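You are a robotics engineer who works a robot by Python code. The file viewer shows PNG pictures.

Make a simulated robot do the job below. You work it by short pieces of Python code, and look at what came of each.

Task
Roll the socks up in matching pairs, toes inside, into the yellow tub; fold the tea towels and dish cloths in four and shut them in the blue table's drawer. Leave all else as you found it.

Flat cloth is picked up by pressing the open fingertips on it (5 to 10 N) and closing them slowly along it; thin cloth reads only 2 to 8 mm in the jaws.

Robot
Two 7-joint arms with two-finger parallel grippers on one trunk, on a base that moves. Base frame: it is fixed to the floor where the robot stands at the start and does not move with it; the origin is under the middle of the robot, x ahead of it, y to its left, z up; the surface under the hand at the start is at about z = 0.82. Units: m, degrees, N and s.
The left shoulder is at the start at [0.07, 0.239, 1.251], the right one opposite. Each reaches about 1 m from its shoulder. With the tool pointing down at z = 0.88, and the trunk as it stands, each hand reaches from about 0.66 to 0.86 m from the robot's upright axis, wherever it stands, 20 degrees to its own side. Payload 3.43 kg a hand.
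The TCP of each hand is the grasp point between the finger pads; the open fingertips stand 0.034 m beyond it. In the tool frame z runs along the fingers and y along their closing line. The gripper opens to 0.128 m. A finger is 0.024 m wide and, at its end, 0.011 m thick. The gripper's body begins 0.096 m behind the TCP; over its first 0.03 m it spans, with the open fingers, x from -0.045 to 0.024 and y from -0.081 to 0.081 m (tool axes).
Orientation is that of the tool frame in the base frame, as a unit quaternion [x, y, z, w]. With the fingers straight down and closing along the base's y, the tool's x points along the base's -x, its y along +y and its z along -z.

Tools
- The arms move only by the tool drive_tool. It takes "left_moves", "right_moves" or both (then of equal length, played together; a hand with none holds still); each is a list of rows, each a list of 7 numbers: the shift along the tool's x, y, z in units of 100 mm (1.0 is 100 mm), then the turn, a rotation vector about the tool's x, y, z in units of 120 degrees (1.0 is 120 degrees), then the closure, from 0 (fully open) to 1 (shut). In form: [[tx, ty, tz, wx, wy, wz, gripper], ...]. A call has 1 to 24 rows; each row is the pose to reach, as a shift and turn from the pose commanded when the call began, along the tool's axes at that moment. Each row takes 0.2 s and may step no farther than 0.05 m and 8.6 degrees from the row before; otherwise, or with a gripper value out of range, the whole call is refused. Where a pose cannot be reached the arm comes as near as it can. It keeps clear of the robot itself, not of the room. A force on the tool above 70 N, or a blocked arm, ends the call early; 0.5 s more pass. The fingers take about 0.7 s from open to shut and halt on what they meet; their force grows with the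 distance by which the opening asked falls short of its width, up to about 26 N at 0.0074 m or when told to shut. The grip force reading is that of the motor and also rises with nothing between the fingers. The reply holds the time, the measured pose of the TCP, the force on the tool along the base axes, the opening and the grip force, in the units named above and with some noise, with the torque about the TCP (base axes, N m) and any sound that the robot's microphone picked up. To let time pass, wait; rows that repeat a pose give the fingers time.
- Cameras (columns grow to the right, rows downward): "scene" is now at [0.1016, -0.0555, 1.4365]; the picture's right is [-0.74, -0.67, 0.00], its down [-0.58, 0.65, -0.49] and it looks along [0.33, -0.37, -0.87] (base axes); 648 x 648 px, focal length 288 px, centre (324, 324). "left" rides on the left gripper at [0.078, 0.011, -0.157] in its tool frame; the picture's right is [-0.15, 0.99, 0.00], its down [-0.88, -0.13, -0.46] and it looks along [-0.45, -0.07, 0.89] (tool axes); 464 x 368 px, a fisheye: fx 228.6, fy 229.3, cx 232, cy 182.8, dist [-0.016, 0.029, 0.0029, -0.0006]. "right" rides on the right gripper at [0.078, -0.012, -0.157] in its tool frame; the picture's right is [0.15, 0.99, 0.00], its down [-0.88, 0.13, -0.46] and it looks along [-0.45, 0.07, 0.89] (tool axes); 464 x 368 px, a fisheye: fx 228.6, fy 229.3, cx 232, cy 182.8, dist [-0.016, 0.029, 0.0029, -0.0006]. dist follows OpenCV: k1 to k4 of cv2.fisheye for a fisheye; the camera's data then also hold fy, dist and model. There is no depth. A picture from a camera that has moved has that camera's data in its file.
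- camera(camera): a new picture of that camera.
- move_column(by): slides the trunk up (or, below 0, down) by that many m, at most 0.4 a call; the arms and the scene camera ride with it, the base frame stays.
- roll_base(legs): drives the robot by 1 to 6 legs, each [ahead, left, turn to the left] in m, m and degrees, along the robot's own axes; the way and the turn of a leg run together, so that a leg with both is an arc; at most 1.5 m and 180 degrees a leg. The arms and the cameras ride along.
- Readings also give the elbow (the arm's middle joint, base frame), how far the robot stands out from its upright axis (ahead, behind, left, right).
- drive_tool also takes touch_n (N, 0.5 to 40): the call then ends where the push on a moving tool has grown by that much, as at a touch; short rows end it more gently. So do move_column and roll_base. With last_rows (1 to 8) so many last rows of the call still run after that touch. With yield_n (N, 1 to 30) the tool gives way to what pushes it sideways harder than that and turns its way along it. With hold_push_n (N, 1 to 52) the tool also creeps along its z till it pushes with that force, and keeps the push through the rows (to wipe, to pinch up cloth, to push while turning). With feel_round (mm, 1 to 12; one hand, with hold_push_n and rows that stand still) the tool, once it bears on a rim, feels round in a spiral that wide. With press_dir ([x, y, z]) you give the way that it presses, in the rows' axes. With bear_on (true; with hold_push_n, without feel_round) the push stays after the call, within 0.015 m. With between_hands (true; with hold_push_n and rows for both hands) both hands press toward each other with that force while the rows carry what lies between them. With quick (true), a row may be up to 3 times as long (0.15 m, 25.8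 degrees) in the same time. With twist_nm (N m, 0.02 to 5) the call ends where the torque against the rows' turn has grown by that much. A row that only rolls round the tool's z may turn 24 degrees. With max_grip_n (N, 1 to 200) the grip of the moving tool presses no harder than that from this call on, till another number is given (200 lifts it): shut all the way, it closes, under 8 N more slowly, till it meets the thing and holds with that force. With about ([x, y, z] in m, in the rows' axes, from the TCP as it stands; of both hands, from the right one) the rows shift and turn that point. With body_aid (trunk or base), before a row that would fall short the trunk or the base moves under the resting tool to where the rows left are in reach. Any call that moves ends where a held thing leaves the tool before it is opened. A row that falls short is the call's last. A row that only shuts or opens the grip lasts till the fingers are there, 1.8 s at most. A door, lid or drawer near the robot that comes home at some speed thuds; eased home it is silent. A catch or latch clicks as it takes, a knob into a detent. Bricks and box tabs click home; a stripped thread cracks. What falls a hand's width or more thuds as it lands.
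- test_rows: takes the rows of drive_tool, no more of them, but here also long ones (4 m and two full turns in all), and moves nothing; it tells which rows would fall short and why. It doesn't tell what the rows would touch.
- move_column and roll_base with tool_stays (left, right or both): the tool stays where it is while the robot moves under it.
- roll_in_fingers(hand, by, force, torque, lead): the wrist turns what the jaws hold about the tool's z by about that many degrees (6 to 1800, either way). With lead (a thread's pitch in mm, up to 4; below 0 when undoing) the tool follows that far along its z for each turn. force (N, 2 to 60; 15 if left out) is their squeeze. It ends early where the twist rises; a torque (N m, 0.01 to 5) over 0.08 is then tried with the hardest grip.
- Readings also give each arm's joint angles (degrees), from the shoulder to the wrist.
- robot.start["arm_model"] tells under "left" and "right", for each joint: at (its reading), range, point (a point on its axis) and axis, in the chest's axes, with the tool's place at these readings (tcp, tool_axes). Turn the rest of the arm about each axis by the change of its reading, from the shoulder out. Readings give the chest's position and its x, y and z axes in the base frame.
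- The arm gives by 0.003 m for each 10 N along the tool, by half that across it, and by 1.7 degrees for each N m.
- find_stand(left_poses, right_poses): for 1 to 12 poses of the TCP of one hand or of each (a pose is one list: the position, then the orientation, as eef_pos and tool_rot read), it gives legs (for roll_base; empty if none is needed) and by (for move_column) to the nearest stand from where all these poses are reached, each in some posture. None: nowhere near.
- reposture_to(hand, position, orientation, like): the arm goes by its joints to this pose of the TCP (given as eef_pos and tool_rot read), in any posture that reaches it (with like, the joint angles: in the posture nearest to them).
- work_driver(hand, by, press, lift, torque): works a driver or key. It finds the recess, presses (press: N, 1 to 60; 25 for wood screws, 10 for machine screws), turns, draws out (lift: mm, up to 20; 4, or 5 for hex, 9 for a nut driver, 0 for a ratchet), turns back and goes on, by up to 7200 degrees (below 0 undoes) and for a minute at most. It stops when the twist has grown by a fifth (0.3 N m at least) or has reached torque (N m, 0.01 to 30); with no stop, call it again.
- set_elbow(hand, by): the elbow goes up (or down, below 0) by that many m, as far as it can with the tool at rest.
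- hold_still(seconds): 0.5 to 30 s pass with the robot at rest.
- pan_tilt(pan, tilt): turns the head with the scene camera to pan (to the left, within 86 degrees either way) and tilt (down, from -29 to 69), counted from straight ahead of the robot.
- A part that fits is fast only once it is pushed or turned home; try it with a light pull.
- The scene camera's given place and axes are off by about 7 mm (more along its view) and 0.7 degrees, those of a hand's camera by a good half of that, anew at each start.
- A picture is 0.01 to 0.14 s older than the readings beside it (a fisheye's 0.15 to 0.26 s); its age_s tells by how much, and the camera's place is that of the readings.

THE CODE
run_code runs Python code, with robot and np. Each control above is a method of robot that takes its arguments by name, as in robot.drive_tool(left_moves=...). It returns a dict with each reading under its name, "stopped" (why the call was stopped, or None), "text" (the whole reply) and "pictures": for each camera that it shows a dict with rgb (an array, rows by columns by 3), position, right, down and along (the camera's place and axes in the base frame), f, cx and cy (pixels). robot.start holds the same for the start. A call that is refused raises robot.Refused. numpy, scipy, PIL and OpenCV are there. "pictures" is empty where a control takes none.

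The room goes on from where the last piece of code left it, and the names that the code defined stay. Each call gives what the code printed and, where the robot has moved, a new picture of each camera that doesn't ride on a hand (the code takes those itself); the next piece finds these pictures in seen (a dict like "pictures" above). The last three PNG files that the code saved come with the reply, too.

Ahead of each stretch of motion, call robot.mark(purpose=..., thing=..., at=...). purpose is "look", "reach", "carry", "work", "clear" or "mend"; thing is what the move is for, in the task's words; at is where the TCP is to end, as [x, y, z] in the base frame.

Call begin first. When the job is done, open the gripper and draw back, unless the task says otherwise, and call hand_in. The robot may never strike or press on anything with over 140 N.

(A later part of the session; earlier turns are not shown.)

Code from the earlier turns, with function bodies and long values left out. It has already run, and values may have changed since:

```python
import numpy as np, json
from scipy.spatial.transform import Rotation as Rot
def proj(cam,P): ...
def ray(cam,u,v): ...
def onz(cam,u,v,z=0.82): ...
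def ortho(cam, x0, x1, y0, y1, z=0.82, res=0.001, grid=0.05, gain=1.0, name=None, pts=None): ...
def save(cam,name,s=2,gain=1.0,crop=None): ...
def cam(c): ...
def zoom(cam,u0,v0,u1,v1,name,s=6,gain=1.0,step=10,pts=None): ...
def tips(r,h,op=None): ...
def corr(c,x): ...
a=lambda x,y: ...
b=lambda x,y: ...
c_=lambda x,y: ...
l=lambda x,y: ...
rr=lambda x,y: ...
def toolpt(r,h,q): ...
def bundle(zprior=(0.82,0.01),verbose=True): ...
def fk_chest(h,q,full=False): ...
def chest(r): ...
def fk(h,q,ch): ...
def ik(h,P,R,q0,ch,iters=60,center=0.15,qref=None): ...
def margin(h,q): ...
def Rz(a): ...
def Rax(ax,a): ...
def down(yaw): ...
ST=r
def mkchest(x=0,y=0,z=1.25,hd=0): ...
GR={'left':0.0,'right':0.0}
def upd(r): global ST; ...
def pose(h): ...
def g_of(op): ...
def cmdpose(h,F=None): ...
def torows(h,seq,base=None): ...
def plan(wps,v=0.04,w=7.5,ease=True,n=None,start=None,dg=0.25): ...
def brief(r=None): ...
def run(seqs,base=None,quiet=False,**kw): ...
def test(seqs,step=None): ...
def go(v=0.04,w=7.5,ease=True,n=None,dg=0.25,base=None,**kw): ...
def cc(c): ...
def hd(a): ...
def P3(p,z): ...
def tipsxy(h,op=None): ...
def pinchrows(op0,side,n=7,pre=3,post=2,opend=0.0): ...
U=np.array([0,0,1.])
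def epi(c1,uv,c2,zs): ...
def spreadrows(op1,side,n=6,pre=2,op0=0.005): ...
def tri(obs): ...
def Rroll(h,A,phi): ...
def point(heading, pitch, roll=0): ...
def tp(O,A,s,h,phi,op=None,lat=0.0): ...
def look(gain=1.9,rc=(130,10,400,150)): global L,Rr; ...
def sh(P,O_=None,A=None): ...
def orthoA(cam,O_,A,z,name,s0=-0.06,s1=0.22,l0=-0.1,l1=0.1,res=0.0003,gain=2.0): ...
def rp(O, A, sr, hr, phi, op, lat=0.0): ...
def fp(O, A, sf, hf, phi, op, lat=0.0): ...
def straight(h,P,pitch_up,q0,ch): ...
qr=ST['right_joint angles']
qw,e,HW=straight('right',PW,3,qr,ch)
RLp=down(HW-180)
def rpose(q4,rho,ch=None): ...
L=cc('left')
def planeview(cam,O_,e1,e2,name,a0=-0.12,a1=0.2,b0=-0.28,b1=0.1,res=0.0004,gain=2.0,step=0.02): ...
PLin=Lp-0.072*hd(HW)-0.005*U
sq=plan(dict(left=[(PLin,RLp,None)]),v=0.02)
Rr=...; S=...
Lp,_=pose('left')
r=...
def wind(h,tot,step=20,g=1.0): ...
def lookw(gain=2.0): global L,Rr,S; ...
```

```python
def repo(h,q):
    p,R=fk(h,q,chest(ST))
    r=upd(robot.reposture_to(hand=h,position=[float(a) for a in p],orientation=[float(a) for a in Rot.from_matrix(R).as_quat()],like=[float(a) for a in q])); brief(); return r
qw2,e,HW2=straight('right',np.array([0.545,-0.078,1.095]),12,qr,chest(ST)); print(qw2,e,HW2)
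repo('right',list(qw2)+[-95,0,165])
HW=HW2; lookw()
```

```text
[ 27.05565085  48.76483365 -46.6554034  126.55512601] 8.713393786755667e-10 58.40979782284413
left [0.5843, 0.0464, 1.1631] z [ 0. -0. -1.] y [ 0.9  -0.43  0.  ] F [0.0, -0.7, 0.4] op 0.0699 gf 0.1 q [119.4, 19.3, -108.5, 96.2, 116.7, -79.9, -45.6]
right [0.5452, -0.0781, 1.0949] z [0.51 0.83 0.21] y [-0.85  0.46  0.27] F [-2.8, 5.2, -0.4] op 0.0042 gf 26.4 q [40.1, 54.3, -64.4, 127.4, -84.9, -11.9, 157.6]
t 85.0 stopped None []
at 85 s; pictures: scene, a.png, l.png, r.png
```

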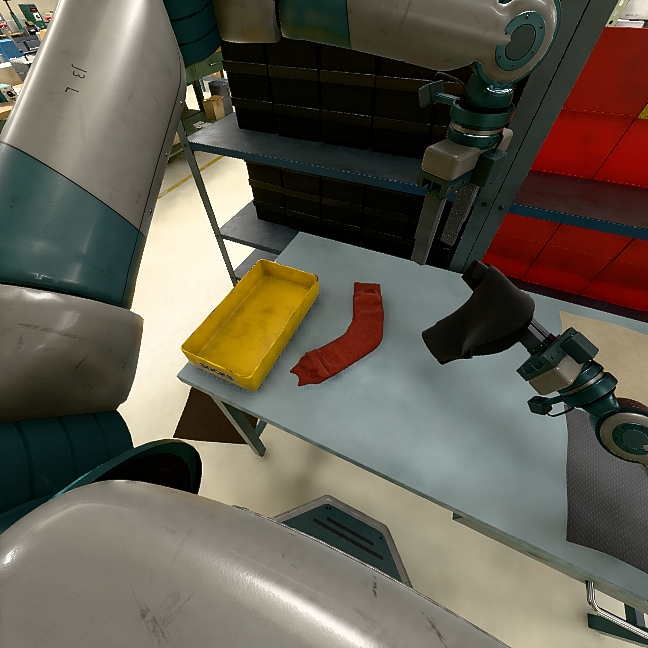

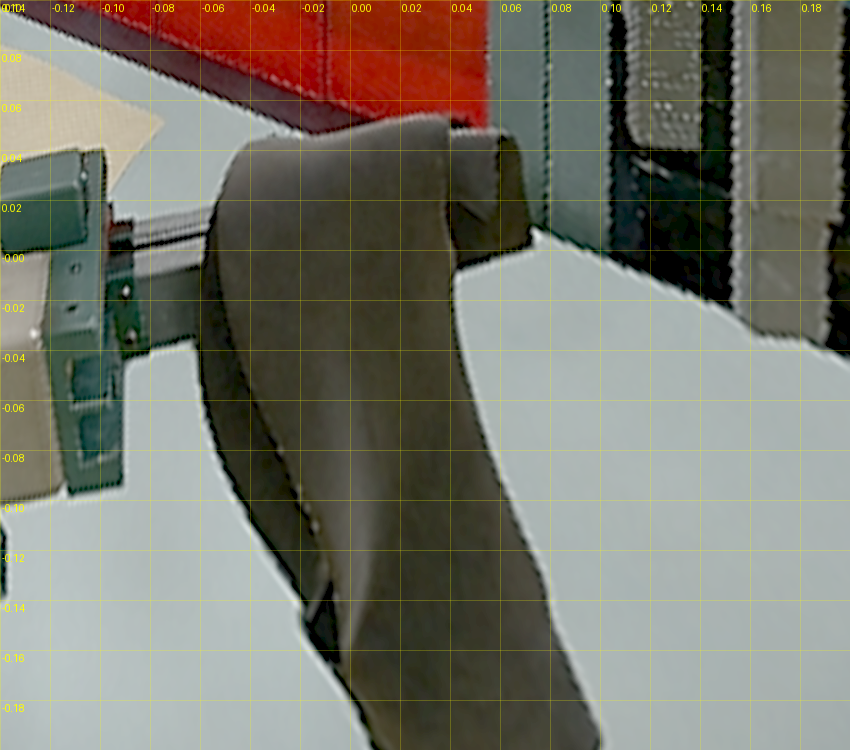

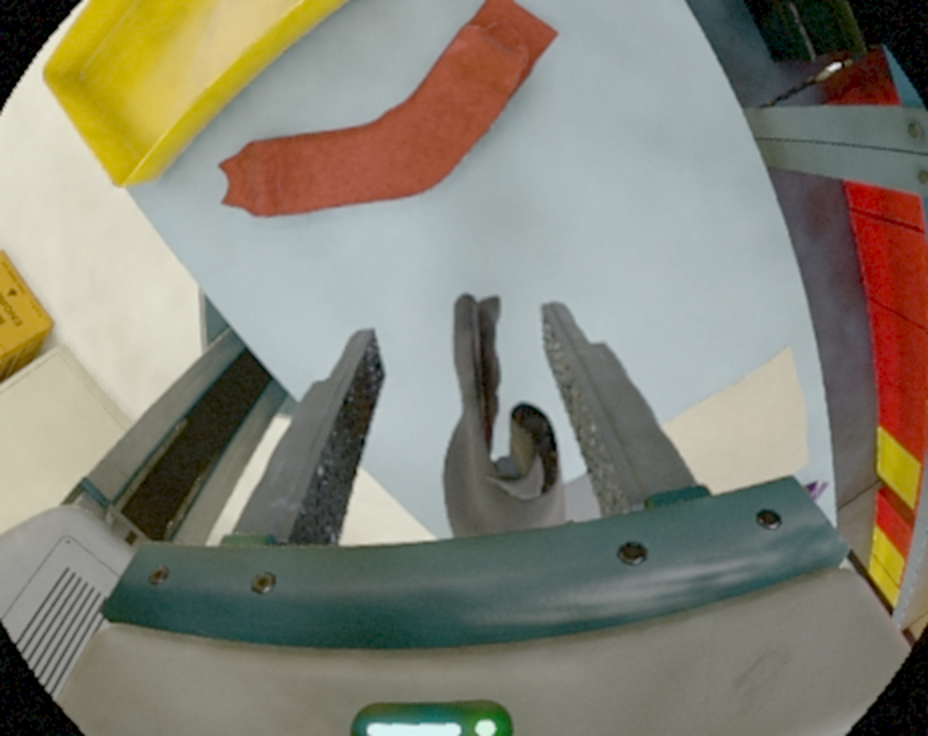

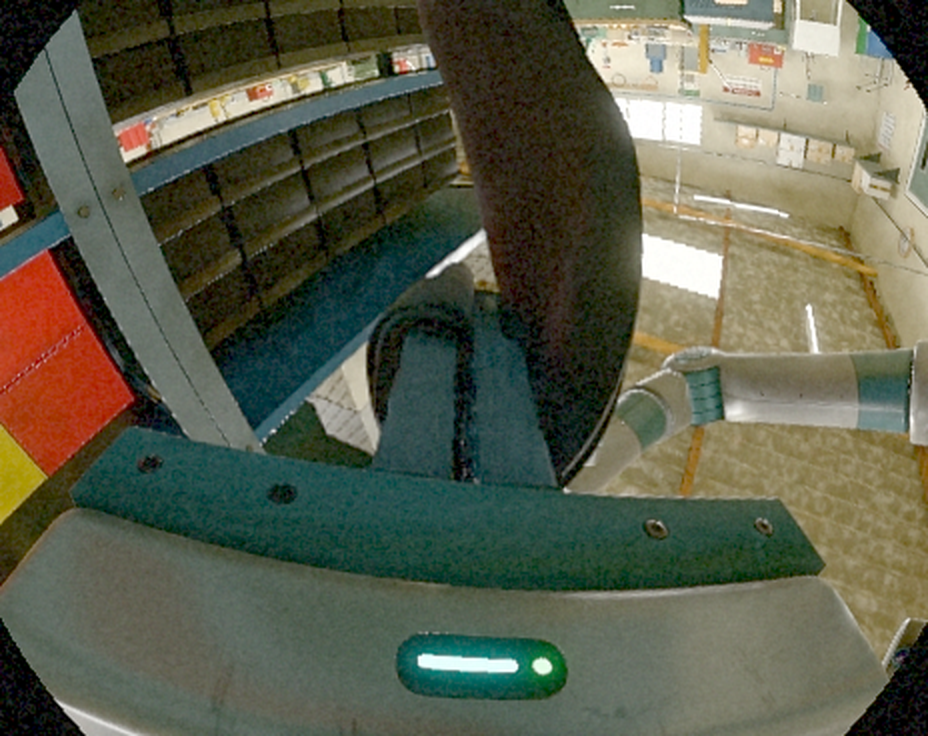

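```python
q=list(ST['right_joint angles'][:4])+[148,0,156]
robot.mark(purpose="work", thing="black socks", at=list(fk('right',q,chest(ST))[0]))
repo('right',q)
Rm=pose('right')[1]; HW=np.degrees(np.arctan2(Rm[1,2],Rm[0,2])); lookw()
```

```text
Traceback (most recent call last):
  File "code37", line 4, in <module>
    repo('right',q)
    ~~~~^^^^^^^^^^^
  File "code36", line 4, in repo
    r=upd(robot.reposture_to(hand=h,position=[float(a) for a in p],orientation=[float(a) for a in Rot.from_matrix(R).as_quat()],like=[float(a) for a in q])); brief(); return r
          ~~~~~~~~~~~~~~~~~~^^^^^^^^^^^^^^^^^^^^^^^^^^^^^^^^^^^^^^^^^^^^^^^^^^^^^^^^^^^^^^^^^^^^^^^^^^^^^^^^^^^^^^^^^^^^^^^^^^^^^^^^^^^^^^^^^^^^^^^^^^^^^^^
Refused: it found no way there; nothing moved
at 85 s; pictures: scene
```

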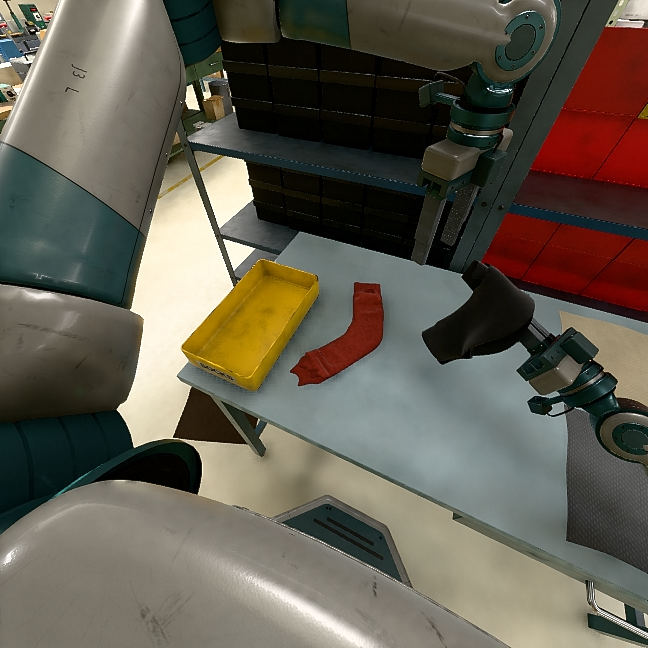

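```python
def jseq(h,qs,g):
    ch=chest(ST); p0,R0=pose(h); pf0,Rf0=fk(h,ST[h+'_joint angles'],ch)
    out=[]
    for q in qs:
        p,R=fk(h,q,ch); out.append((p+(p0-pf0),R@(Rf0.T@R0),g))
    return out
q0=np.array(ST['right_joint angles'])
for j6m,j6e in ((-12,-12),(-6,-4),(0,0),(-20,-15)):
    n=24; qs=[]
    for i in range(1,n+1):
        q=q0.copy(); q[4]=q0[4]+(158-q0[4])*i/n; q[5]=np.interp(i,[0,4,n],[q0[5],j6m,j6e]); q[6]=q0[6]+(165-q0[6])*i/n; qs.append(q)
    print(j6m,j6e); test({'right':jseq('right',qs,1.0)})
```

```text
-12 -12
24 rows: every row is in reach
-6 -4
24 rows: every row is in reach
0 0
24 rows: every row is in reach
-20 -15
24 rows: every row is in reach
at 85 s; pictures: scene
```

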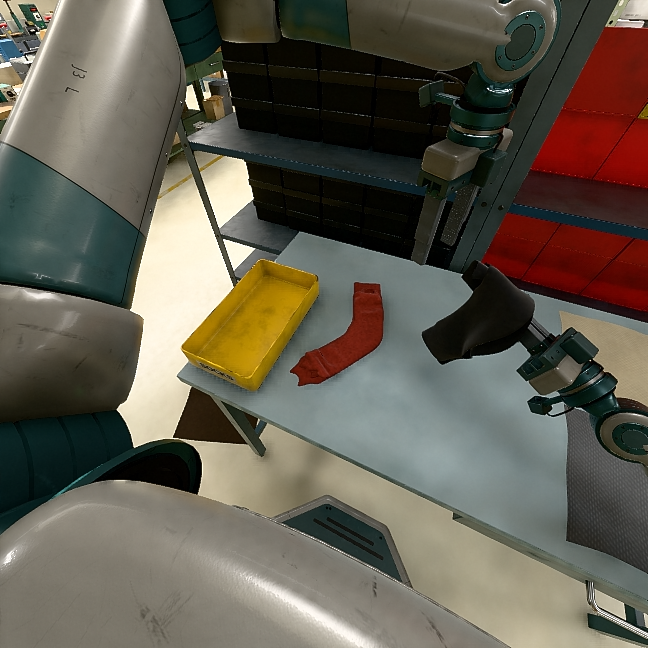

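```python
qs=[]
for i in (1,2,3):
    q=q0.copy(); q[4]+=5*i; q[5]=q0[5]*(1-i/3); qs.append(q)
robot.mark(purpose="work", thing="black socks", at=list(jseq('right',qs,1.0)[-1][0]))
run({'right':jseq('right',qs,1.0)})
r=robot.test_rows(right_moves=[[0,0,0,0,0,235*i/12/120,1] for i in range(1,13)]); print(r['text'])
if 'fall short' not in r['text']:
    wind('right',235,step=18)
Rm=pose('right')[1]; HW=np.degrees(np.arctan2(Rm[1,2],Rm[0,2])); lookw()
```

```text
left [0.5842, 0.0464, 1.163] z [ 0. -0. -1.] y [ 0.9  -0.43  0.  ] F [0.2, -0.6, 0.3] op 0.0699 gf 0.0 q [119.3, 19.3, -108.5, 96.3, 116.6, -79.8, -45.6]
right [0.5213, -0.06, 1.0571] z [0.41 0.91 0.05] y [-0.8   0.33  0.5 ] F [-2.0, 4.7, -0.5] op 0.0042 gf 25.6 q [39.8, 54.2, -64.2, 127.3, -70.0, 0.0, 157.8]
t 86.6 stopped None ["right joints allow a turn about the tool's z of: [240.0, -360.0]"]
every row is in reach
left [0.5842, 0.0464, 1.1631] z [ 0. -0. -1.] y [ 0.9  -0.43  0.  ] F [0.4, -0.8, 0.4] op 0.0699 gf 0.1 q [119.4, 19.3, -108.5, 96.2, 116.6, -79.8, -45.6]
right [0.5211, -0.0595, 1.0568] z [0.41 0.91 0.04] y [ 0.09  0.   -1.  ] F [-2.4, 4.1, -0.9] op 0.0042 gf 25.8 q [40.3, 54.3, -64.9, 127.6, 149.6, 0.6, 173.5]
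t 91.0 stopped None ["right joints allow a turn about the tool's z of: [10.0, -360.0]"]
at 94 s; pictures: scene, a.png, l.png, r.png
```

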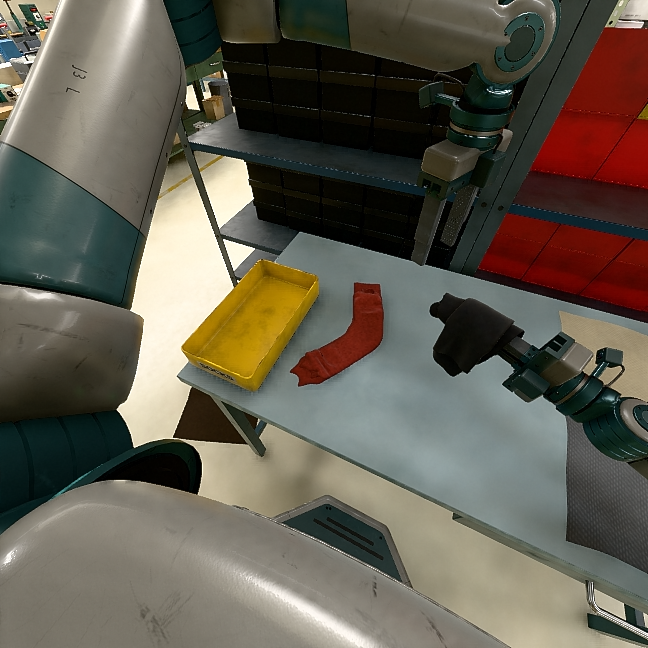

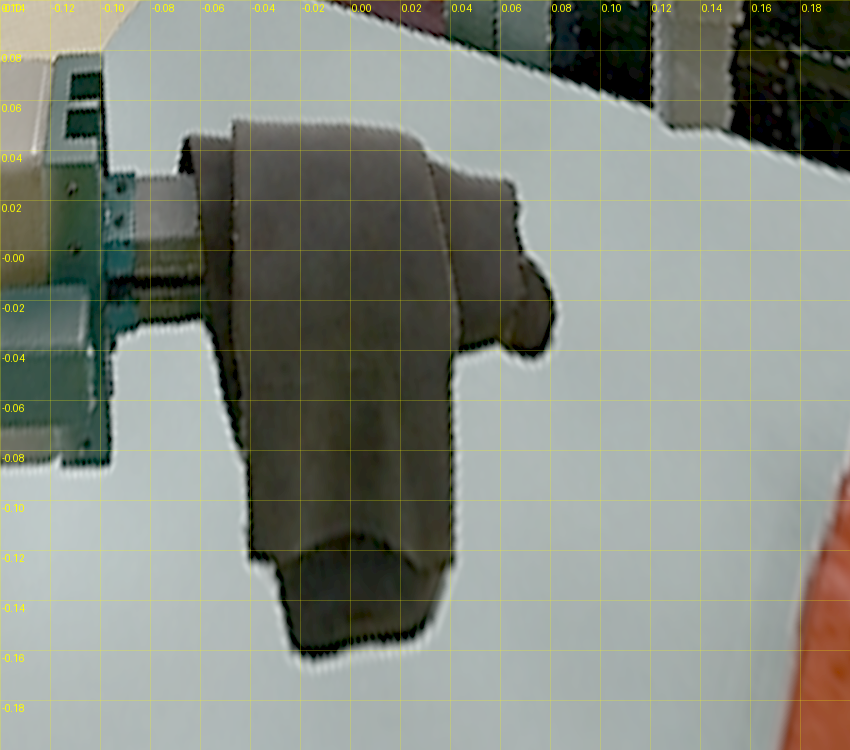

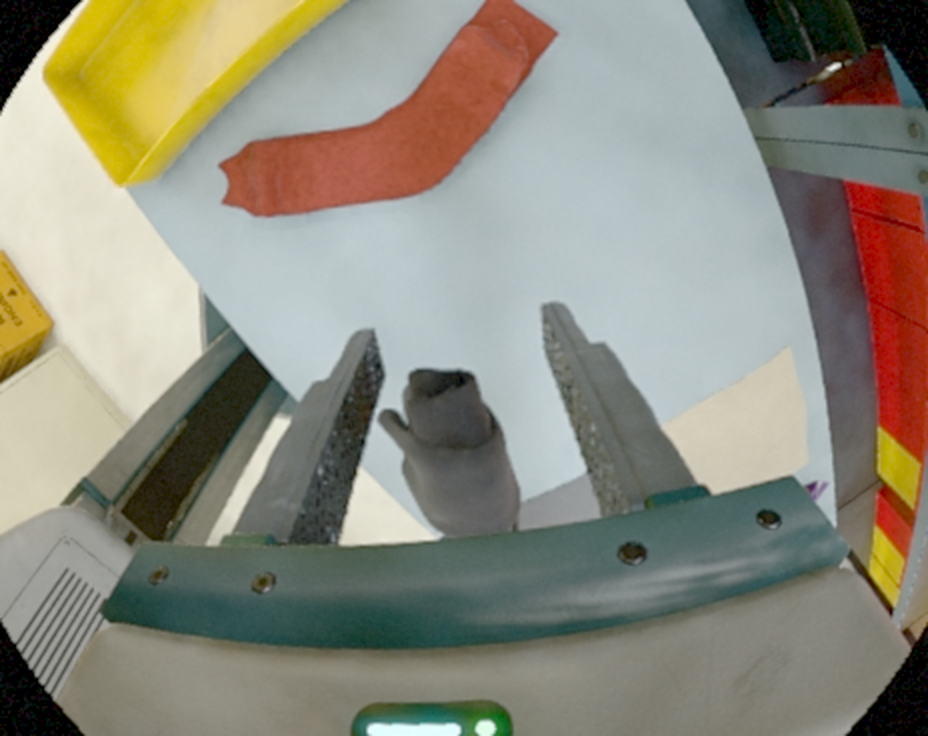

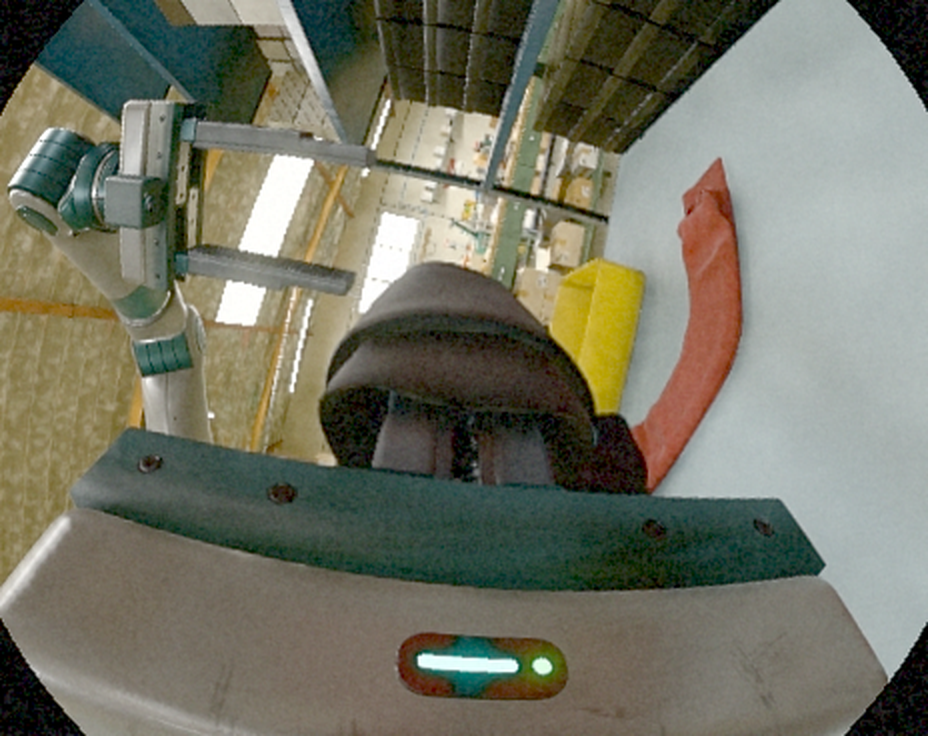

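```python
PRw,RRw=pose('right'); AX=RRw[:,2].copy(); AW=HW-90
def holdpose(C,A,phi,d=0.016,back=0.0):
    R=Rroll('left',A,phi); return np.asarray(C)+(d-0.034-back)*R[:,2],R
C=PRw+0.012*AX
p1,R1=holdpose(C+0.05*AX,AW,-35,back=0.085); p2,R2=holdpose(C,AW,-62,back=0.06); p3,R3=holdpose(C,AW,-62)
sq=plan(dict(left=[(p1,R1,0.09),(p2,R2,0.095),(p3,R3,0.095)]),v=0.03,w=8); r=test(sq)
TUBC=np.array([0.40,0.415,0.852])
p4,R4=holdpose(C+0.12*AX,AW,-62); p5,R5=holdpose(TUBC+[-.02,0,.12],0,20); p6,R6=holdpose(TUBC,0,45)
sq2=plan(dict(left=[(p1,R1,0.09),(p2,R2,0.095),(p3,R3,0.095),(p4,R4),(p5,R5),(p6,R6)]),v=0.045,w=8); test(sq2)
if 'fall short' not in r['text']:
    robot.mark(purpose="reach", thing="black sock roll", at=list(p3))
    run(sq); lookw()
```

```text
11 rows: left hand would fall short: row 7, 8, 9, 10 (row 7: joint 4 at its end (1 is at the shoulder); short by 0.022 m and 7.0 degrees; another posture of the arm reaches the last pose; with body_aid the robot looks for a place from which the rows are in reach)
31 rows: left hand would fall short: row 6, 7, 8, 9 (row 6: joint 4 at its end (1 is at the shoulder); short by 0.019 m and 7.0 degrees; another posture of the arm reaches the last pose; with body_aid the robot looks for a place from which the rows are in reach)
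at 98 s; pictures: scene
```

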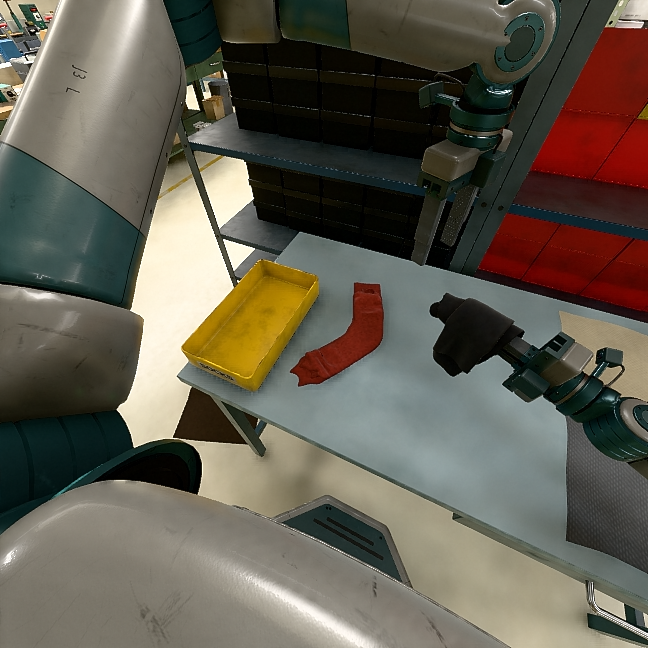

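```python
for ph in (-58,-50,-42):
    p1,R1=holdpose(C+0.03*AX,AW,-18,back=0.085); p2,R2=holdpose(C,AW,ph+22,back=0.045); p3,R3=holdpose(C,AW,ph)
    sq=plan(dict(left=[(p1,R1,0.09),(p2,R2,0.095),(p3,R3,0.095)]),v=0.03,w=8); r=test(sq)
    p4,R4=holdpose(C+0.115*AX,AW,ph+5); p5,R5=holdpose(TUBC+[0.03,-.08,.16],-10,15); p6,R6=holdpose(TUBC,0,45)
    sq2=plan(dict(left=[(p1,R1,0.09),(p2,R2,0.095),(p3,R3,0.095),(p4,R4),(p5,R5),(p6,R6)]),v=0.045,w=8); r2=test(sq2)
    if 'fall short' not in r['text']+r2['text']: break
print(ph)
if 'fall short' not in r['text']:
    robot.mark(purpose="reach", thing="black sock roll", at=list(p3))
    run(sq); lookw()
```

```text
10 rows: every row is in reach
28 rows: every row is in reach
-58
left [0.512, -0.042, 1.0666] z [ 0.77 -0.35 -0.53] y [ 0.48 -0.22  0.85] F [2.2, -5.5, 1.8] op 0.0939 gf 0.1 q [110.3, 9.0, -122.0, 141.1, 24.8, -83.5, 35.6]
right [0.5205, -0.0594, 1.0567] z [0.41 0.91 0.04] y [ 0.09  0.   -1.  ] F [-1.8, 4.0, -0.8] op 0.0042 gf 26.2 q [40.4, 54.3, -65.0, 127.5, 149.5, 0.7, 173.5]
t 105.6 stopped None ["left joints allow a turn about the tool's z of: [90.0, -250.0]"]
at 107 s; pictures: scene, a.png, l.png, r.png
```

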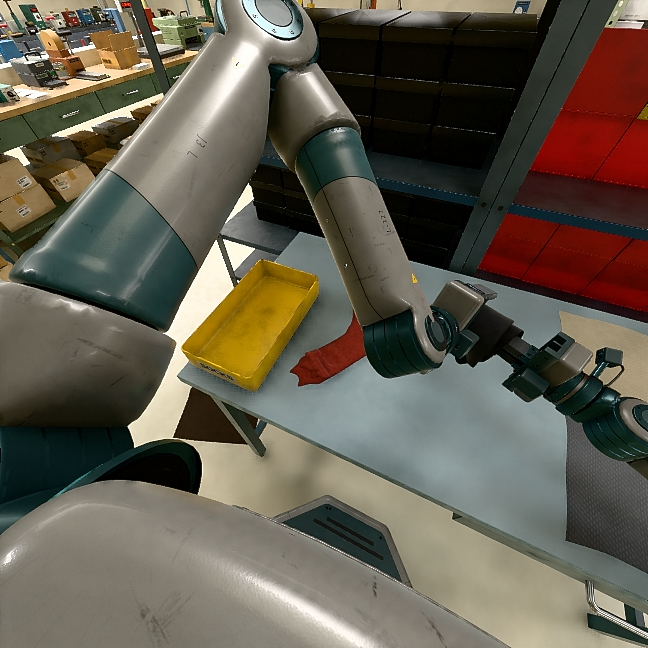

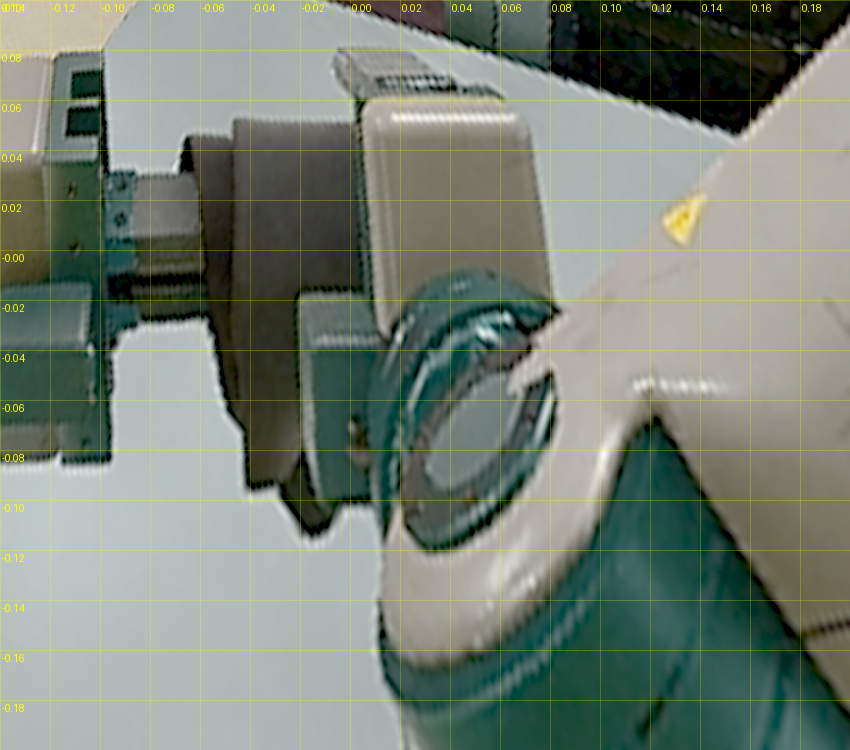

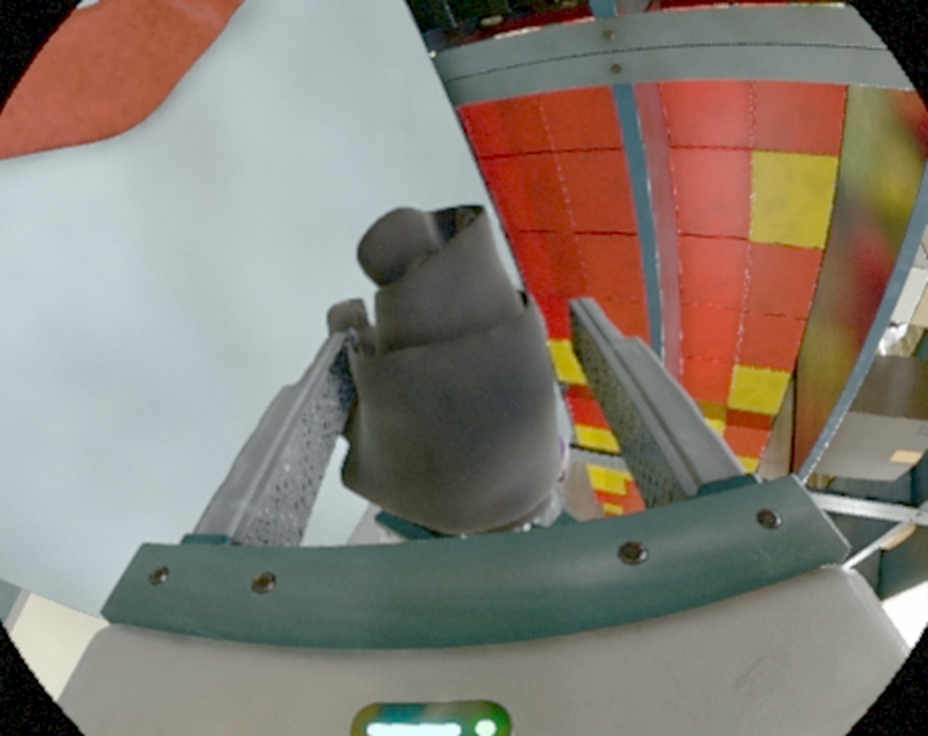

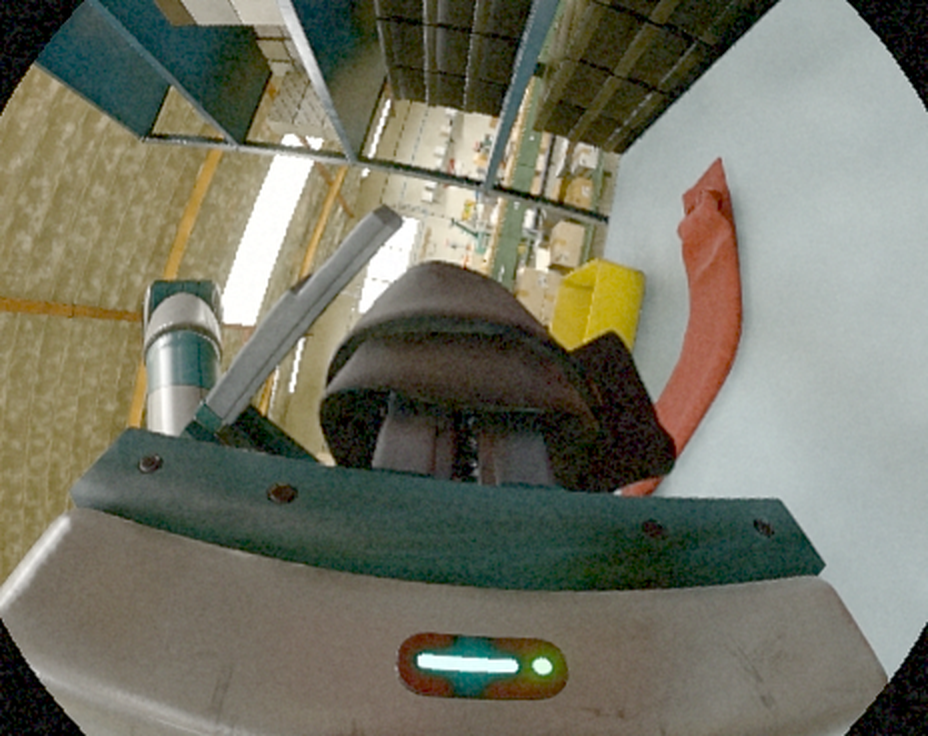

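```python
r=upd(robot.drive_tool(left_moves=[[0,0,0,0,0,0,1.0]],max_grip_n=3)); GR['left']=1.; brief()
L=cc('left'); save(L,'l0.png',gain=2)
Lp,Lr=pose('left')
robot.mark(purpose="work", thing="black sock roll", at=list(Lp+0.034*AX))
go(left=[(Lp+0.034*AX,Lr,None)],n=5)
L=cc('left'); save(L,'l.png',gain=2); S=cc('scene'); planeview(S,pose('right')[0],hd(HW),U,'a.png',a0=-0.14,a1=0.2,b0=-0.2)
```

```text
left [0.512, -0.0421, 1.0667] z [ 0.77 -0.35 -0.53] y [ 0.48 -0.22  0.85] F [1.6, -5.0, 1.6] op 0.0594 gf 2.9 q [110.2, 9.0, -121.8, 141.1, 25.0, -83.5, 35.4]
right [0.5208, -0.0593, 1.0568] z [0.41 0.91 0.04] y [ 0.09  0.   -1.  ] F [-1.5, 3.7, -1.0] op 0.0042 gf 25.6 q [40.3, 54.2, -64.9, 127.5, 149.5, 0.7, 173.5]
t 109.2 stopped None ['left_mean force: [2.03, -5.39, 1.58]', 'right_mean force: [-1.57, 4.0, -0.84]', "left joints allow a turn about the tool's z of: [90.0, -250.0]"]
left [0.5262, -0.0112, 1.0679] z [ 0.77 -0.36 -0.53] y [ 0.48 -0.22  0.85] F [0.7, -5.5, 0.9] op 0.048 gf 2.3 q [111.4, 14.5, -124.6, 142.1, 21.9, -79.6, 33.6]
right [0.5211, -0.0594, 1.057] z [0.42 0.91 0.04] y [ 0.1  0.  -1. ] F [-0.6, 4.5, -0.2] op 0.0042 gf 25.8 q [40.5, 54.3, -65.0, 127.6, 149.6, 0.8, 173.5]
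t 111.9 stopped None ["left joints allow a turn about the tool's z of: [240.0, -250.0]"]
at 113 s; pictures: scene, l0.png, l.png, a.png
```

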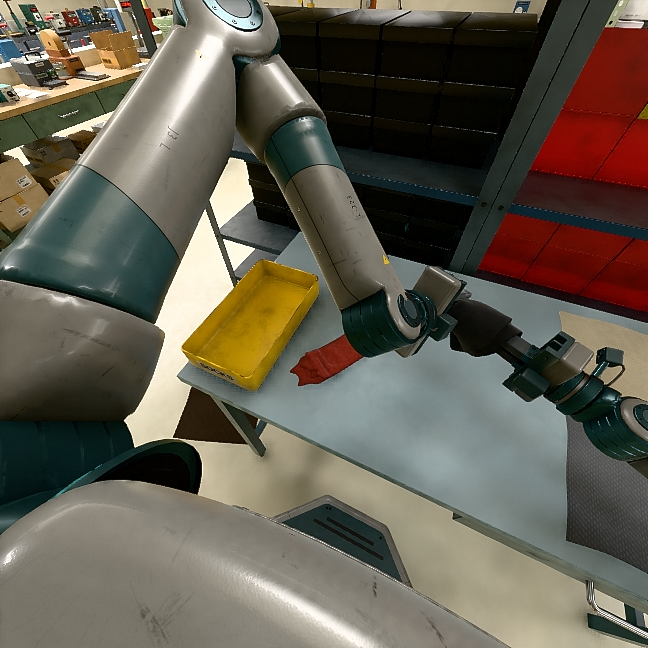

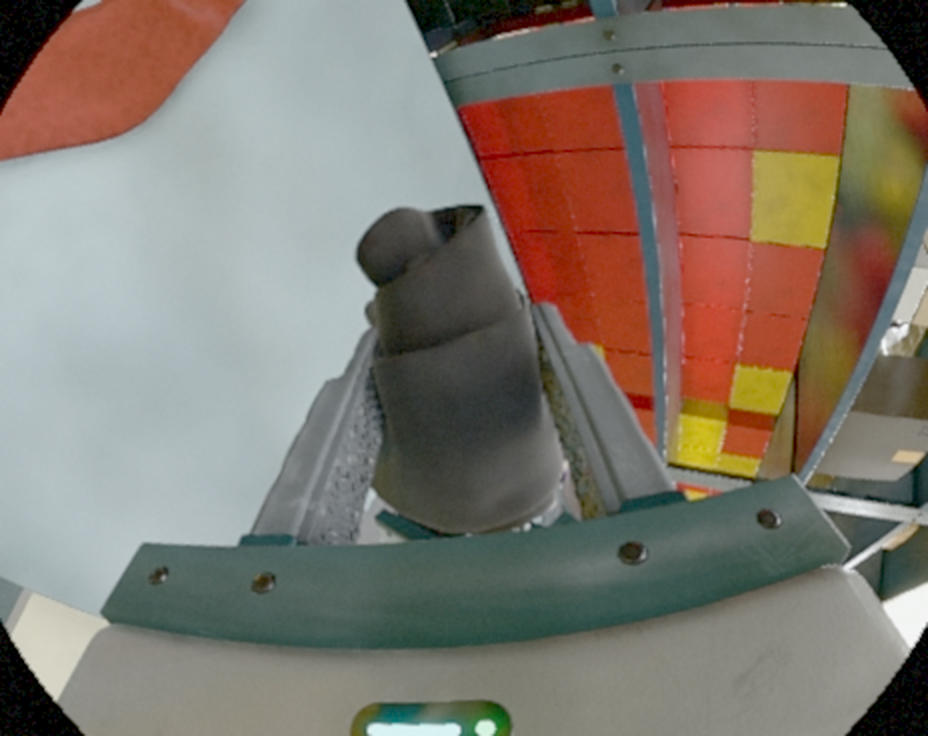

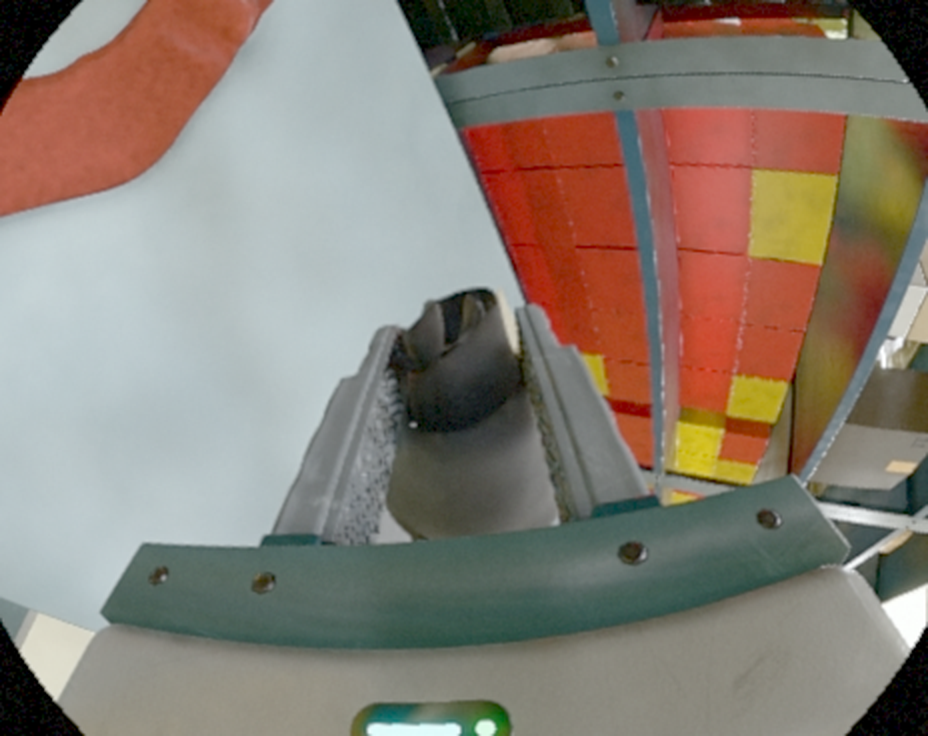

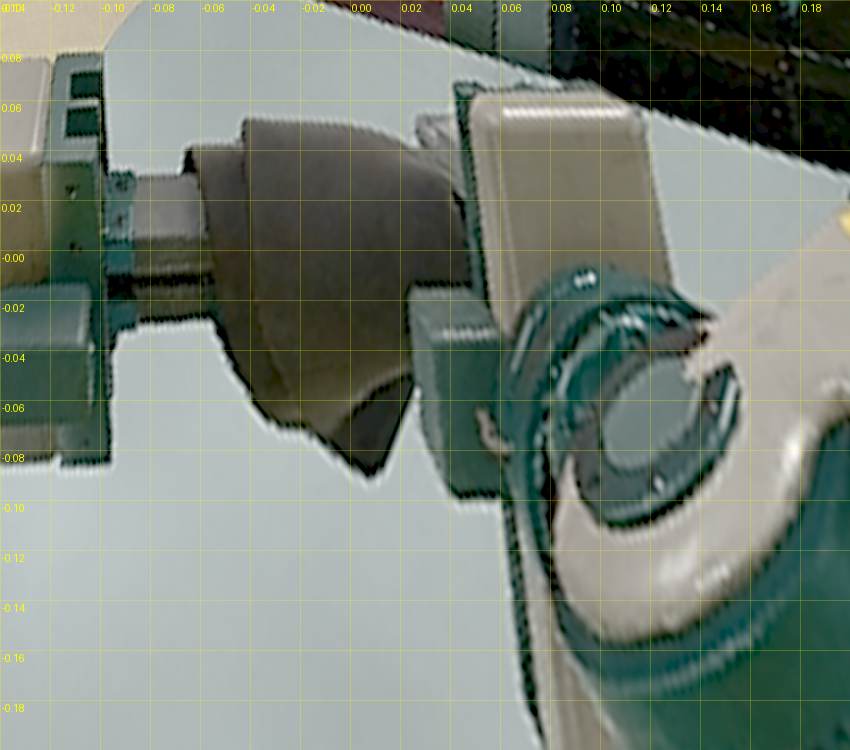

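```python
r=upd(robot.drive_tool(left_moves=[[0,0,0,0,0,0,1.0]],max_grip_n=10)); print(ST['left_opening'],ST['left_grasp_force'])
r=upd(robot.drive_tool(right_moves=[[0,0,0,0,0,0,g_of(0.012)]])); GR['right']=g_of(0.012); print(ST['right_opening'],ST['right_grasp_force'])
Lp,Lr=pose('left')
robot.mark(purpose="carry", thing="black sock roll", at=list(Lp+0.115*AX))
go(left=[(Lp+0.04*AX,Lr,None)],n=5)
L=cc('left'); save(L,'l.png',gain=2); S=cc('scene'); planeview(S,pose('right')[0],hd(HW),U,'a.png',a0=-0.14,a1=0.2,b0=-0.2);  Rr=cc('right'); save(Rr,'r.png',gain=2)
```

```text
0.0453 8.5
0.0081 0.0
left [0.543, 0.025, 1.0699] z [ 0.77 -0.35 -0.53] y [ 0.48 -0.22  0.85] F [2.5, -5.9, 1.5] op 0.0162 gf 0.2 q [112.8, 20.8, -127.8, 142.5, 18.6, -74.9, 31.3]
right [0.5209, -0.0595, 1.0571] z [0.41 0.91 0.04] y [ 0.1   0.01 -1.  ] F [-1.1, 5.2, -0.1] op 0.012 gf 0.1 q [40.3, 54.3, -64.6, 127.2, 149.8, -0.2, 173.5]
t 116.8 stopped stopped in row 5 (left hand): the held thing left the tool; the commanded pose is now the measured one ["left joints allow a turn about the tool's z of: [230.0, -260.0]", 'stopped in row 5 (left hand): the held thing left the tool; the commanded pose is now the measured one']
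at 118 s; pictures: scene, l.png, a.png, r.png
```

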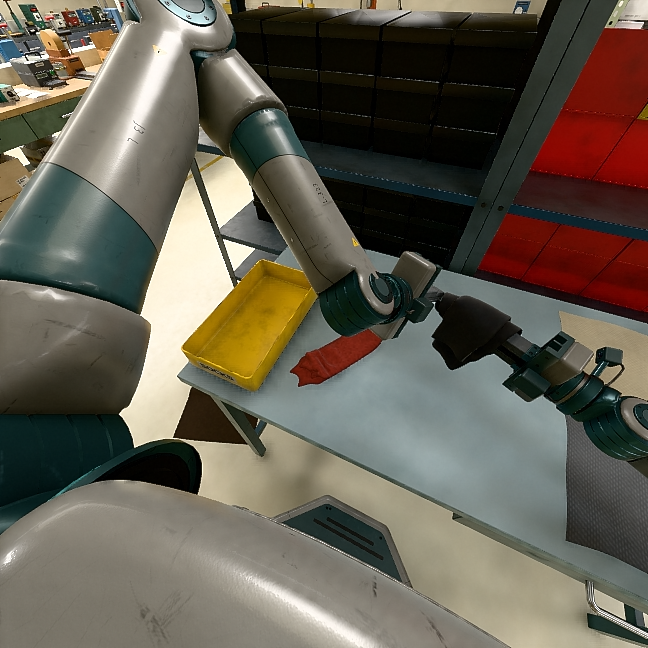

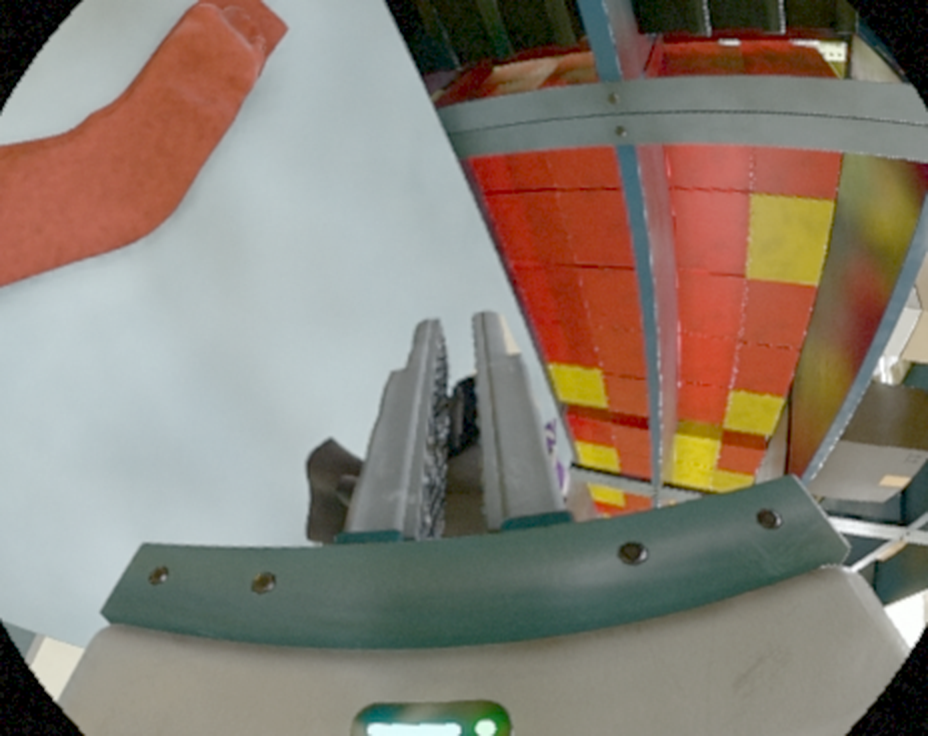

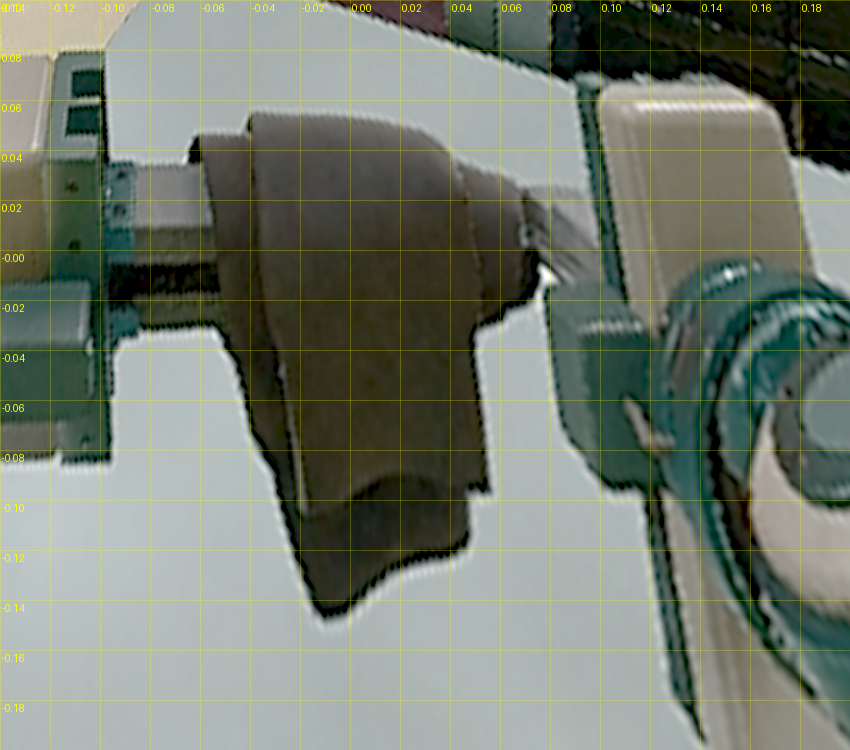

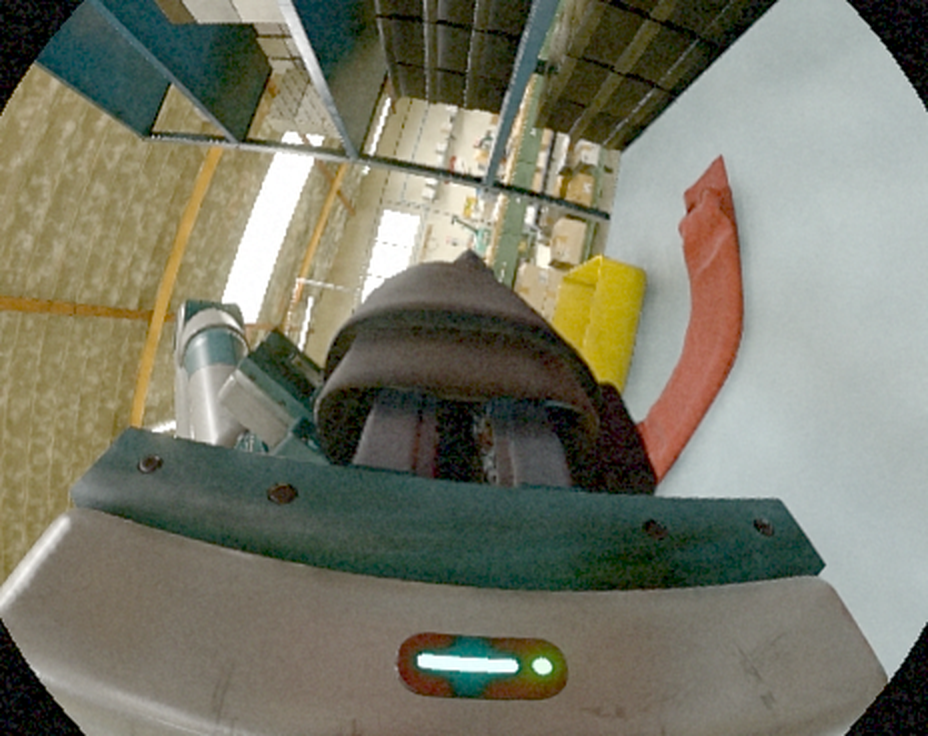

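```python
GR['left']=g_of(ST['left_opening'])
Lp,Lr=pose('left'); pg,Rg=holdpose(PRw+0.056*AX,AW,-58,d=0.022)
robot.mark(purpose="mend", thing="black sock roll", at=list(pg))
sq=plan(dict(left=[(Lp+0.003*AX,Lr,0.065),(pg,Rg,0.065)]),v=0.02); test(sq); run(sq,max_grip_n=200,quiet=True)
r=upd(robot.drive_tool(left_moves=[[0,0,0,0,0,0,1.0]],right_moves=[[0,0,0,0,0,0,g_of(0.008)]])); GR['left']=1.; GR['right']=g_of(0.008); brief()
L=cc('left'); save(L,'l.png',gain=2); S=cc('scene'); planeview(S,pose('right')[0],hd(HW),U,'a.png',a0=-0.14,a1=0.2,b0=-0.2)
```

```text
5 rows: every row is in reach
left [0.5368, -0.0047, 1.0657] z [ 0.77 -0.35 -0.53] y [ 0.48 -0.22  0.85] F [4.6, -2.6, 3.0] op 0.0093 gf 25.8 q [111.2, 15.9, -125.5, 141.1, 20.5, -78.1, 33.0]
right [0.52, -0.061, 1.0562] z [0.41 0.91 0.04] y [ 0.09  0.01 -1.  ] F [-4.3, 3.0, -0.6] op 0.0084 gf 1.8 q [40.0, 54.5, -64.5, 127.3, 149.9, -0.4, 173.6]
t 122.1 stopped None ['left_mean force: [3.71, -3.28, 2.57]', 'right_mean force: [-3.07, 3.77, -1.08]', "left joints allow a turn about the tool's z of: [230.0, -250.0]", "right joints allow a turn about the tool's z of: [10.0, -360.0]"]
at 122 s; pictures: scene, l.png, a.png
```

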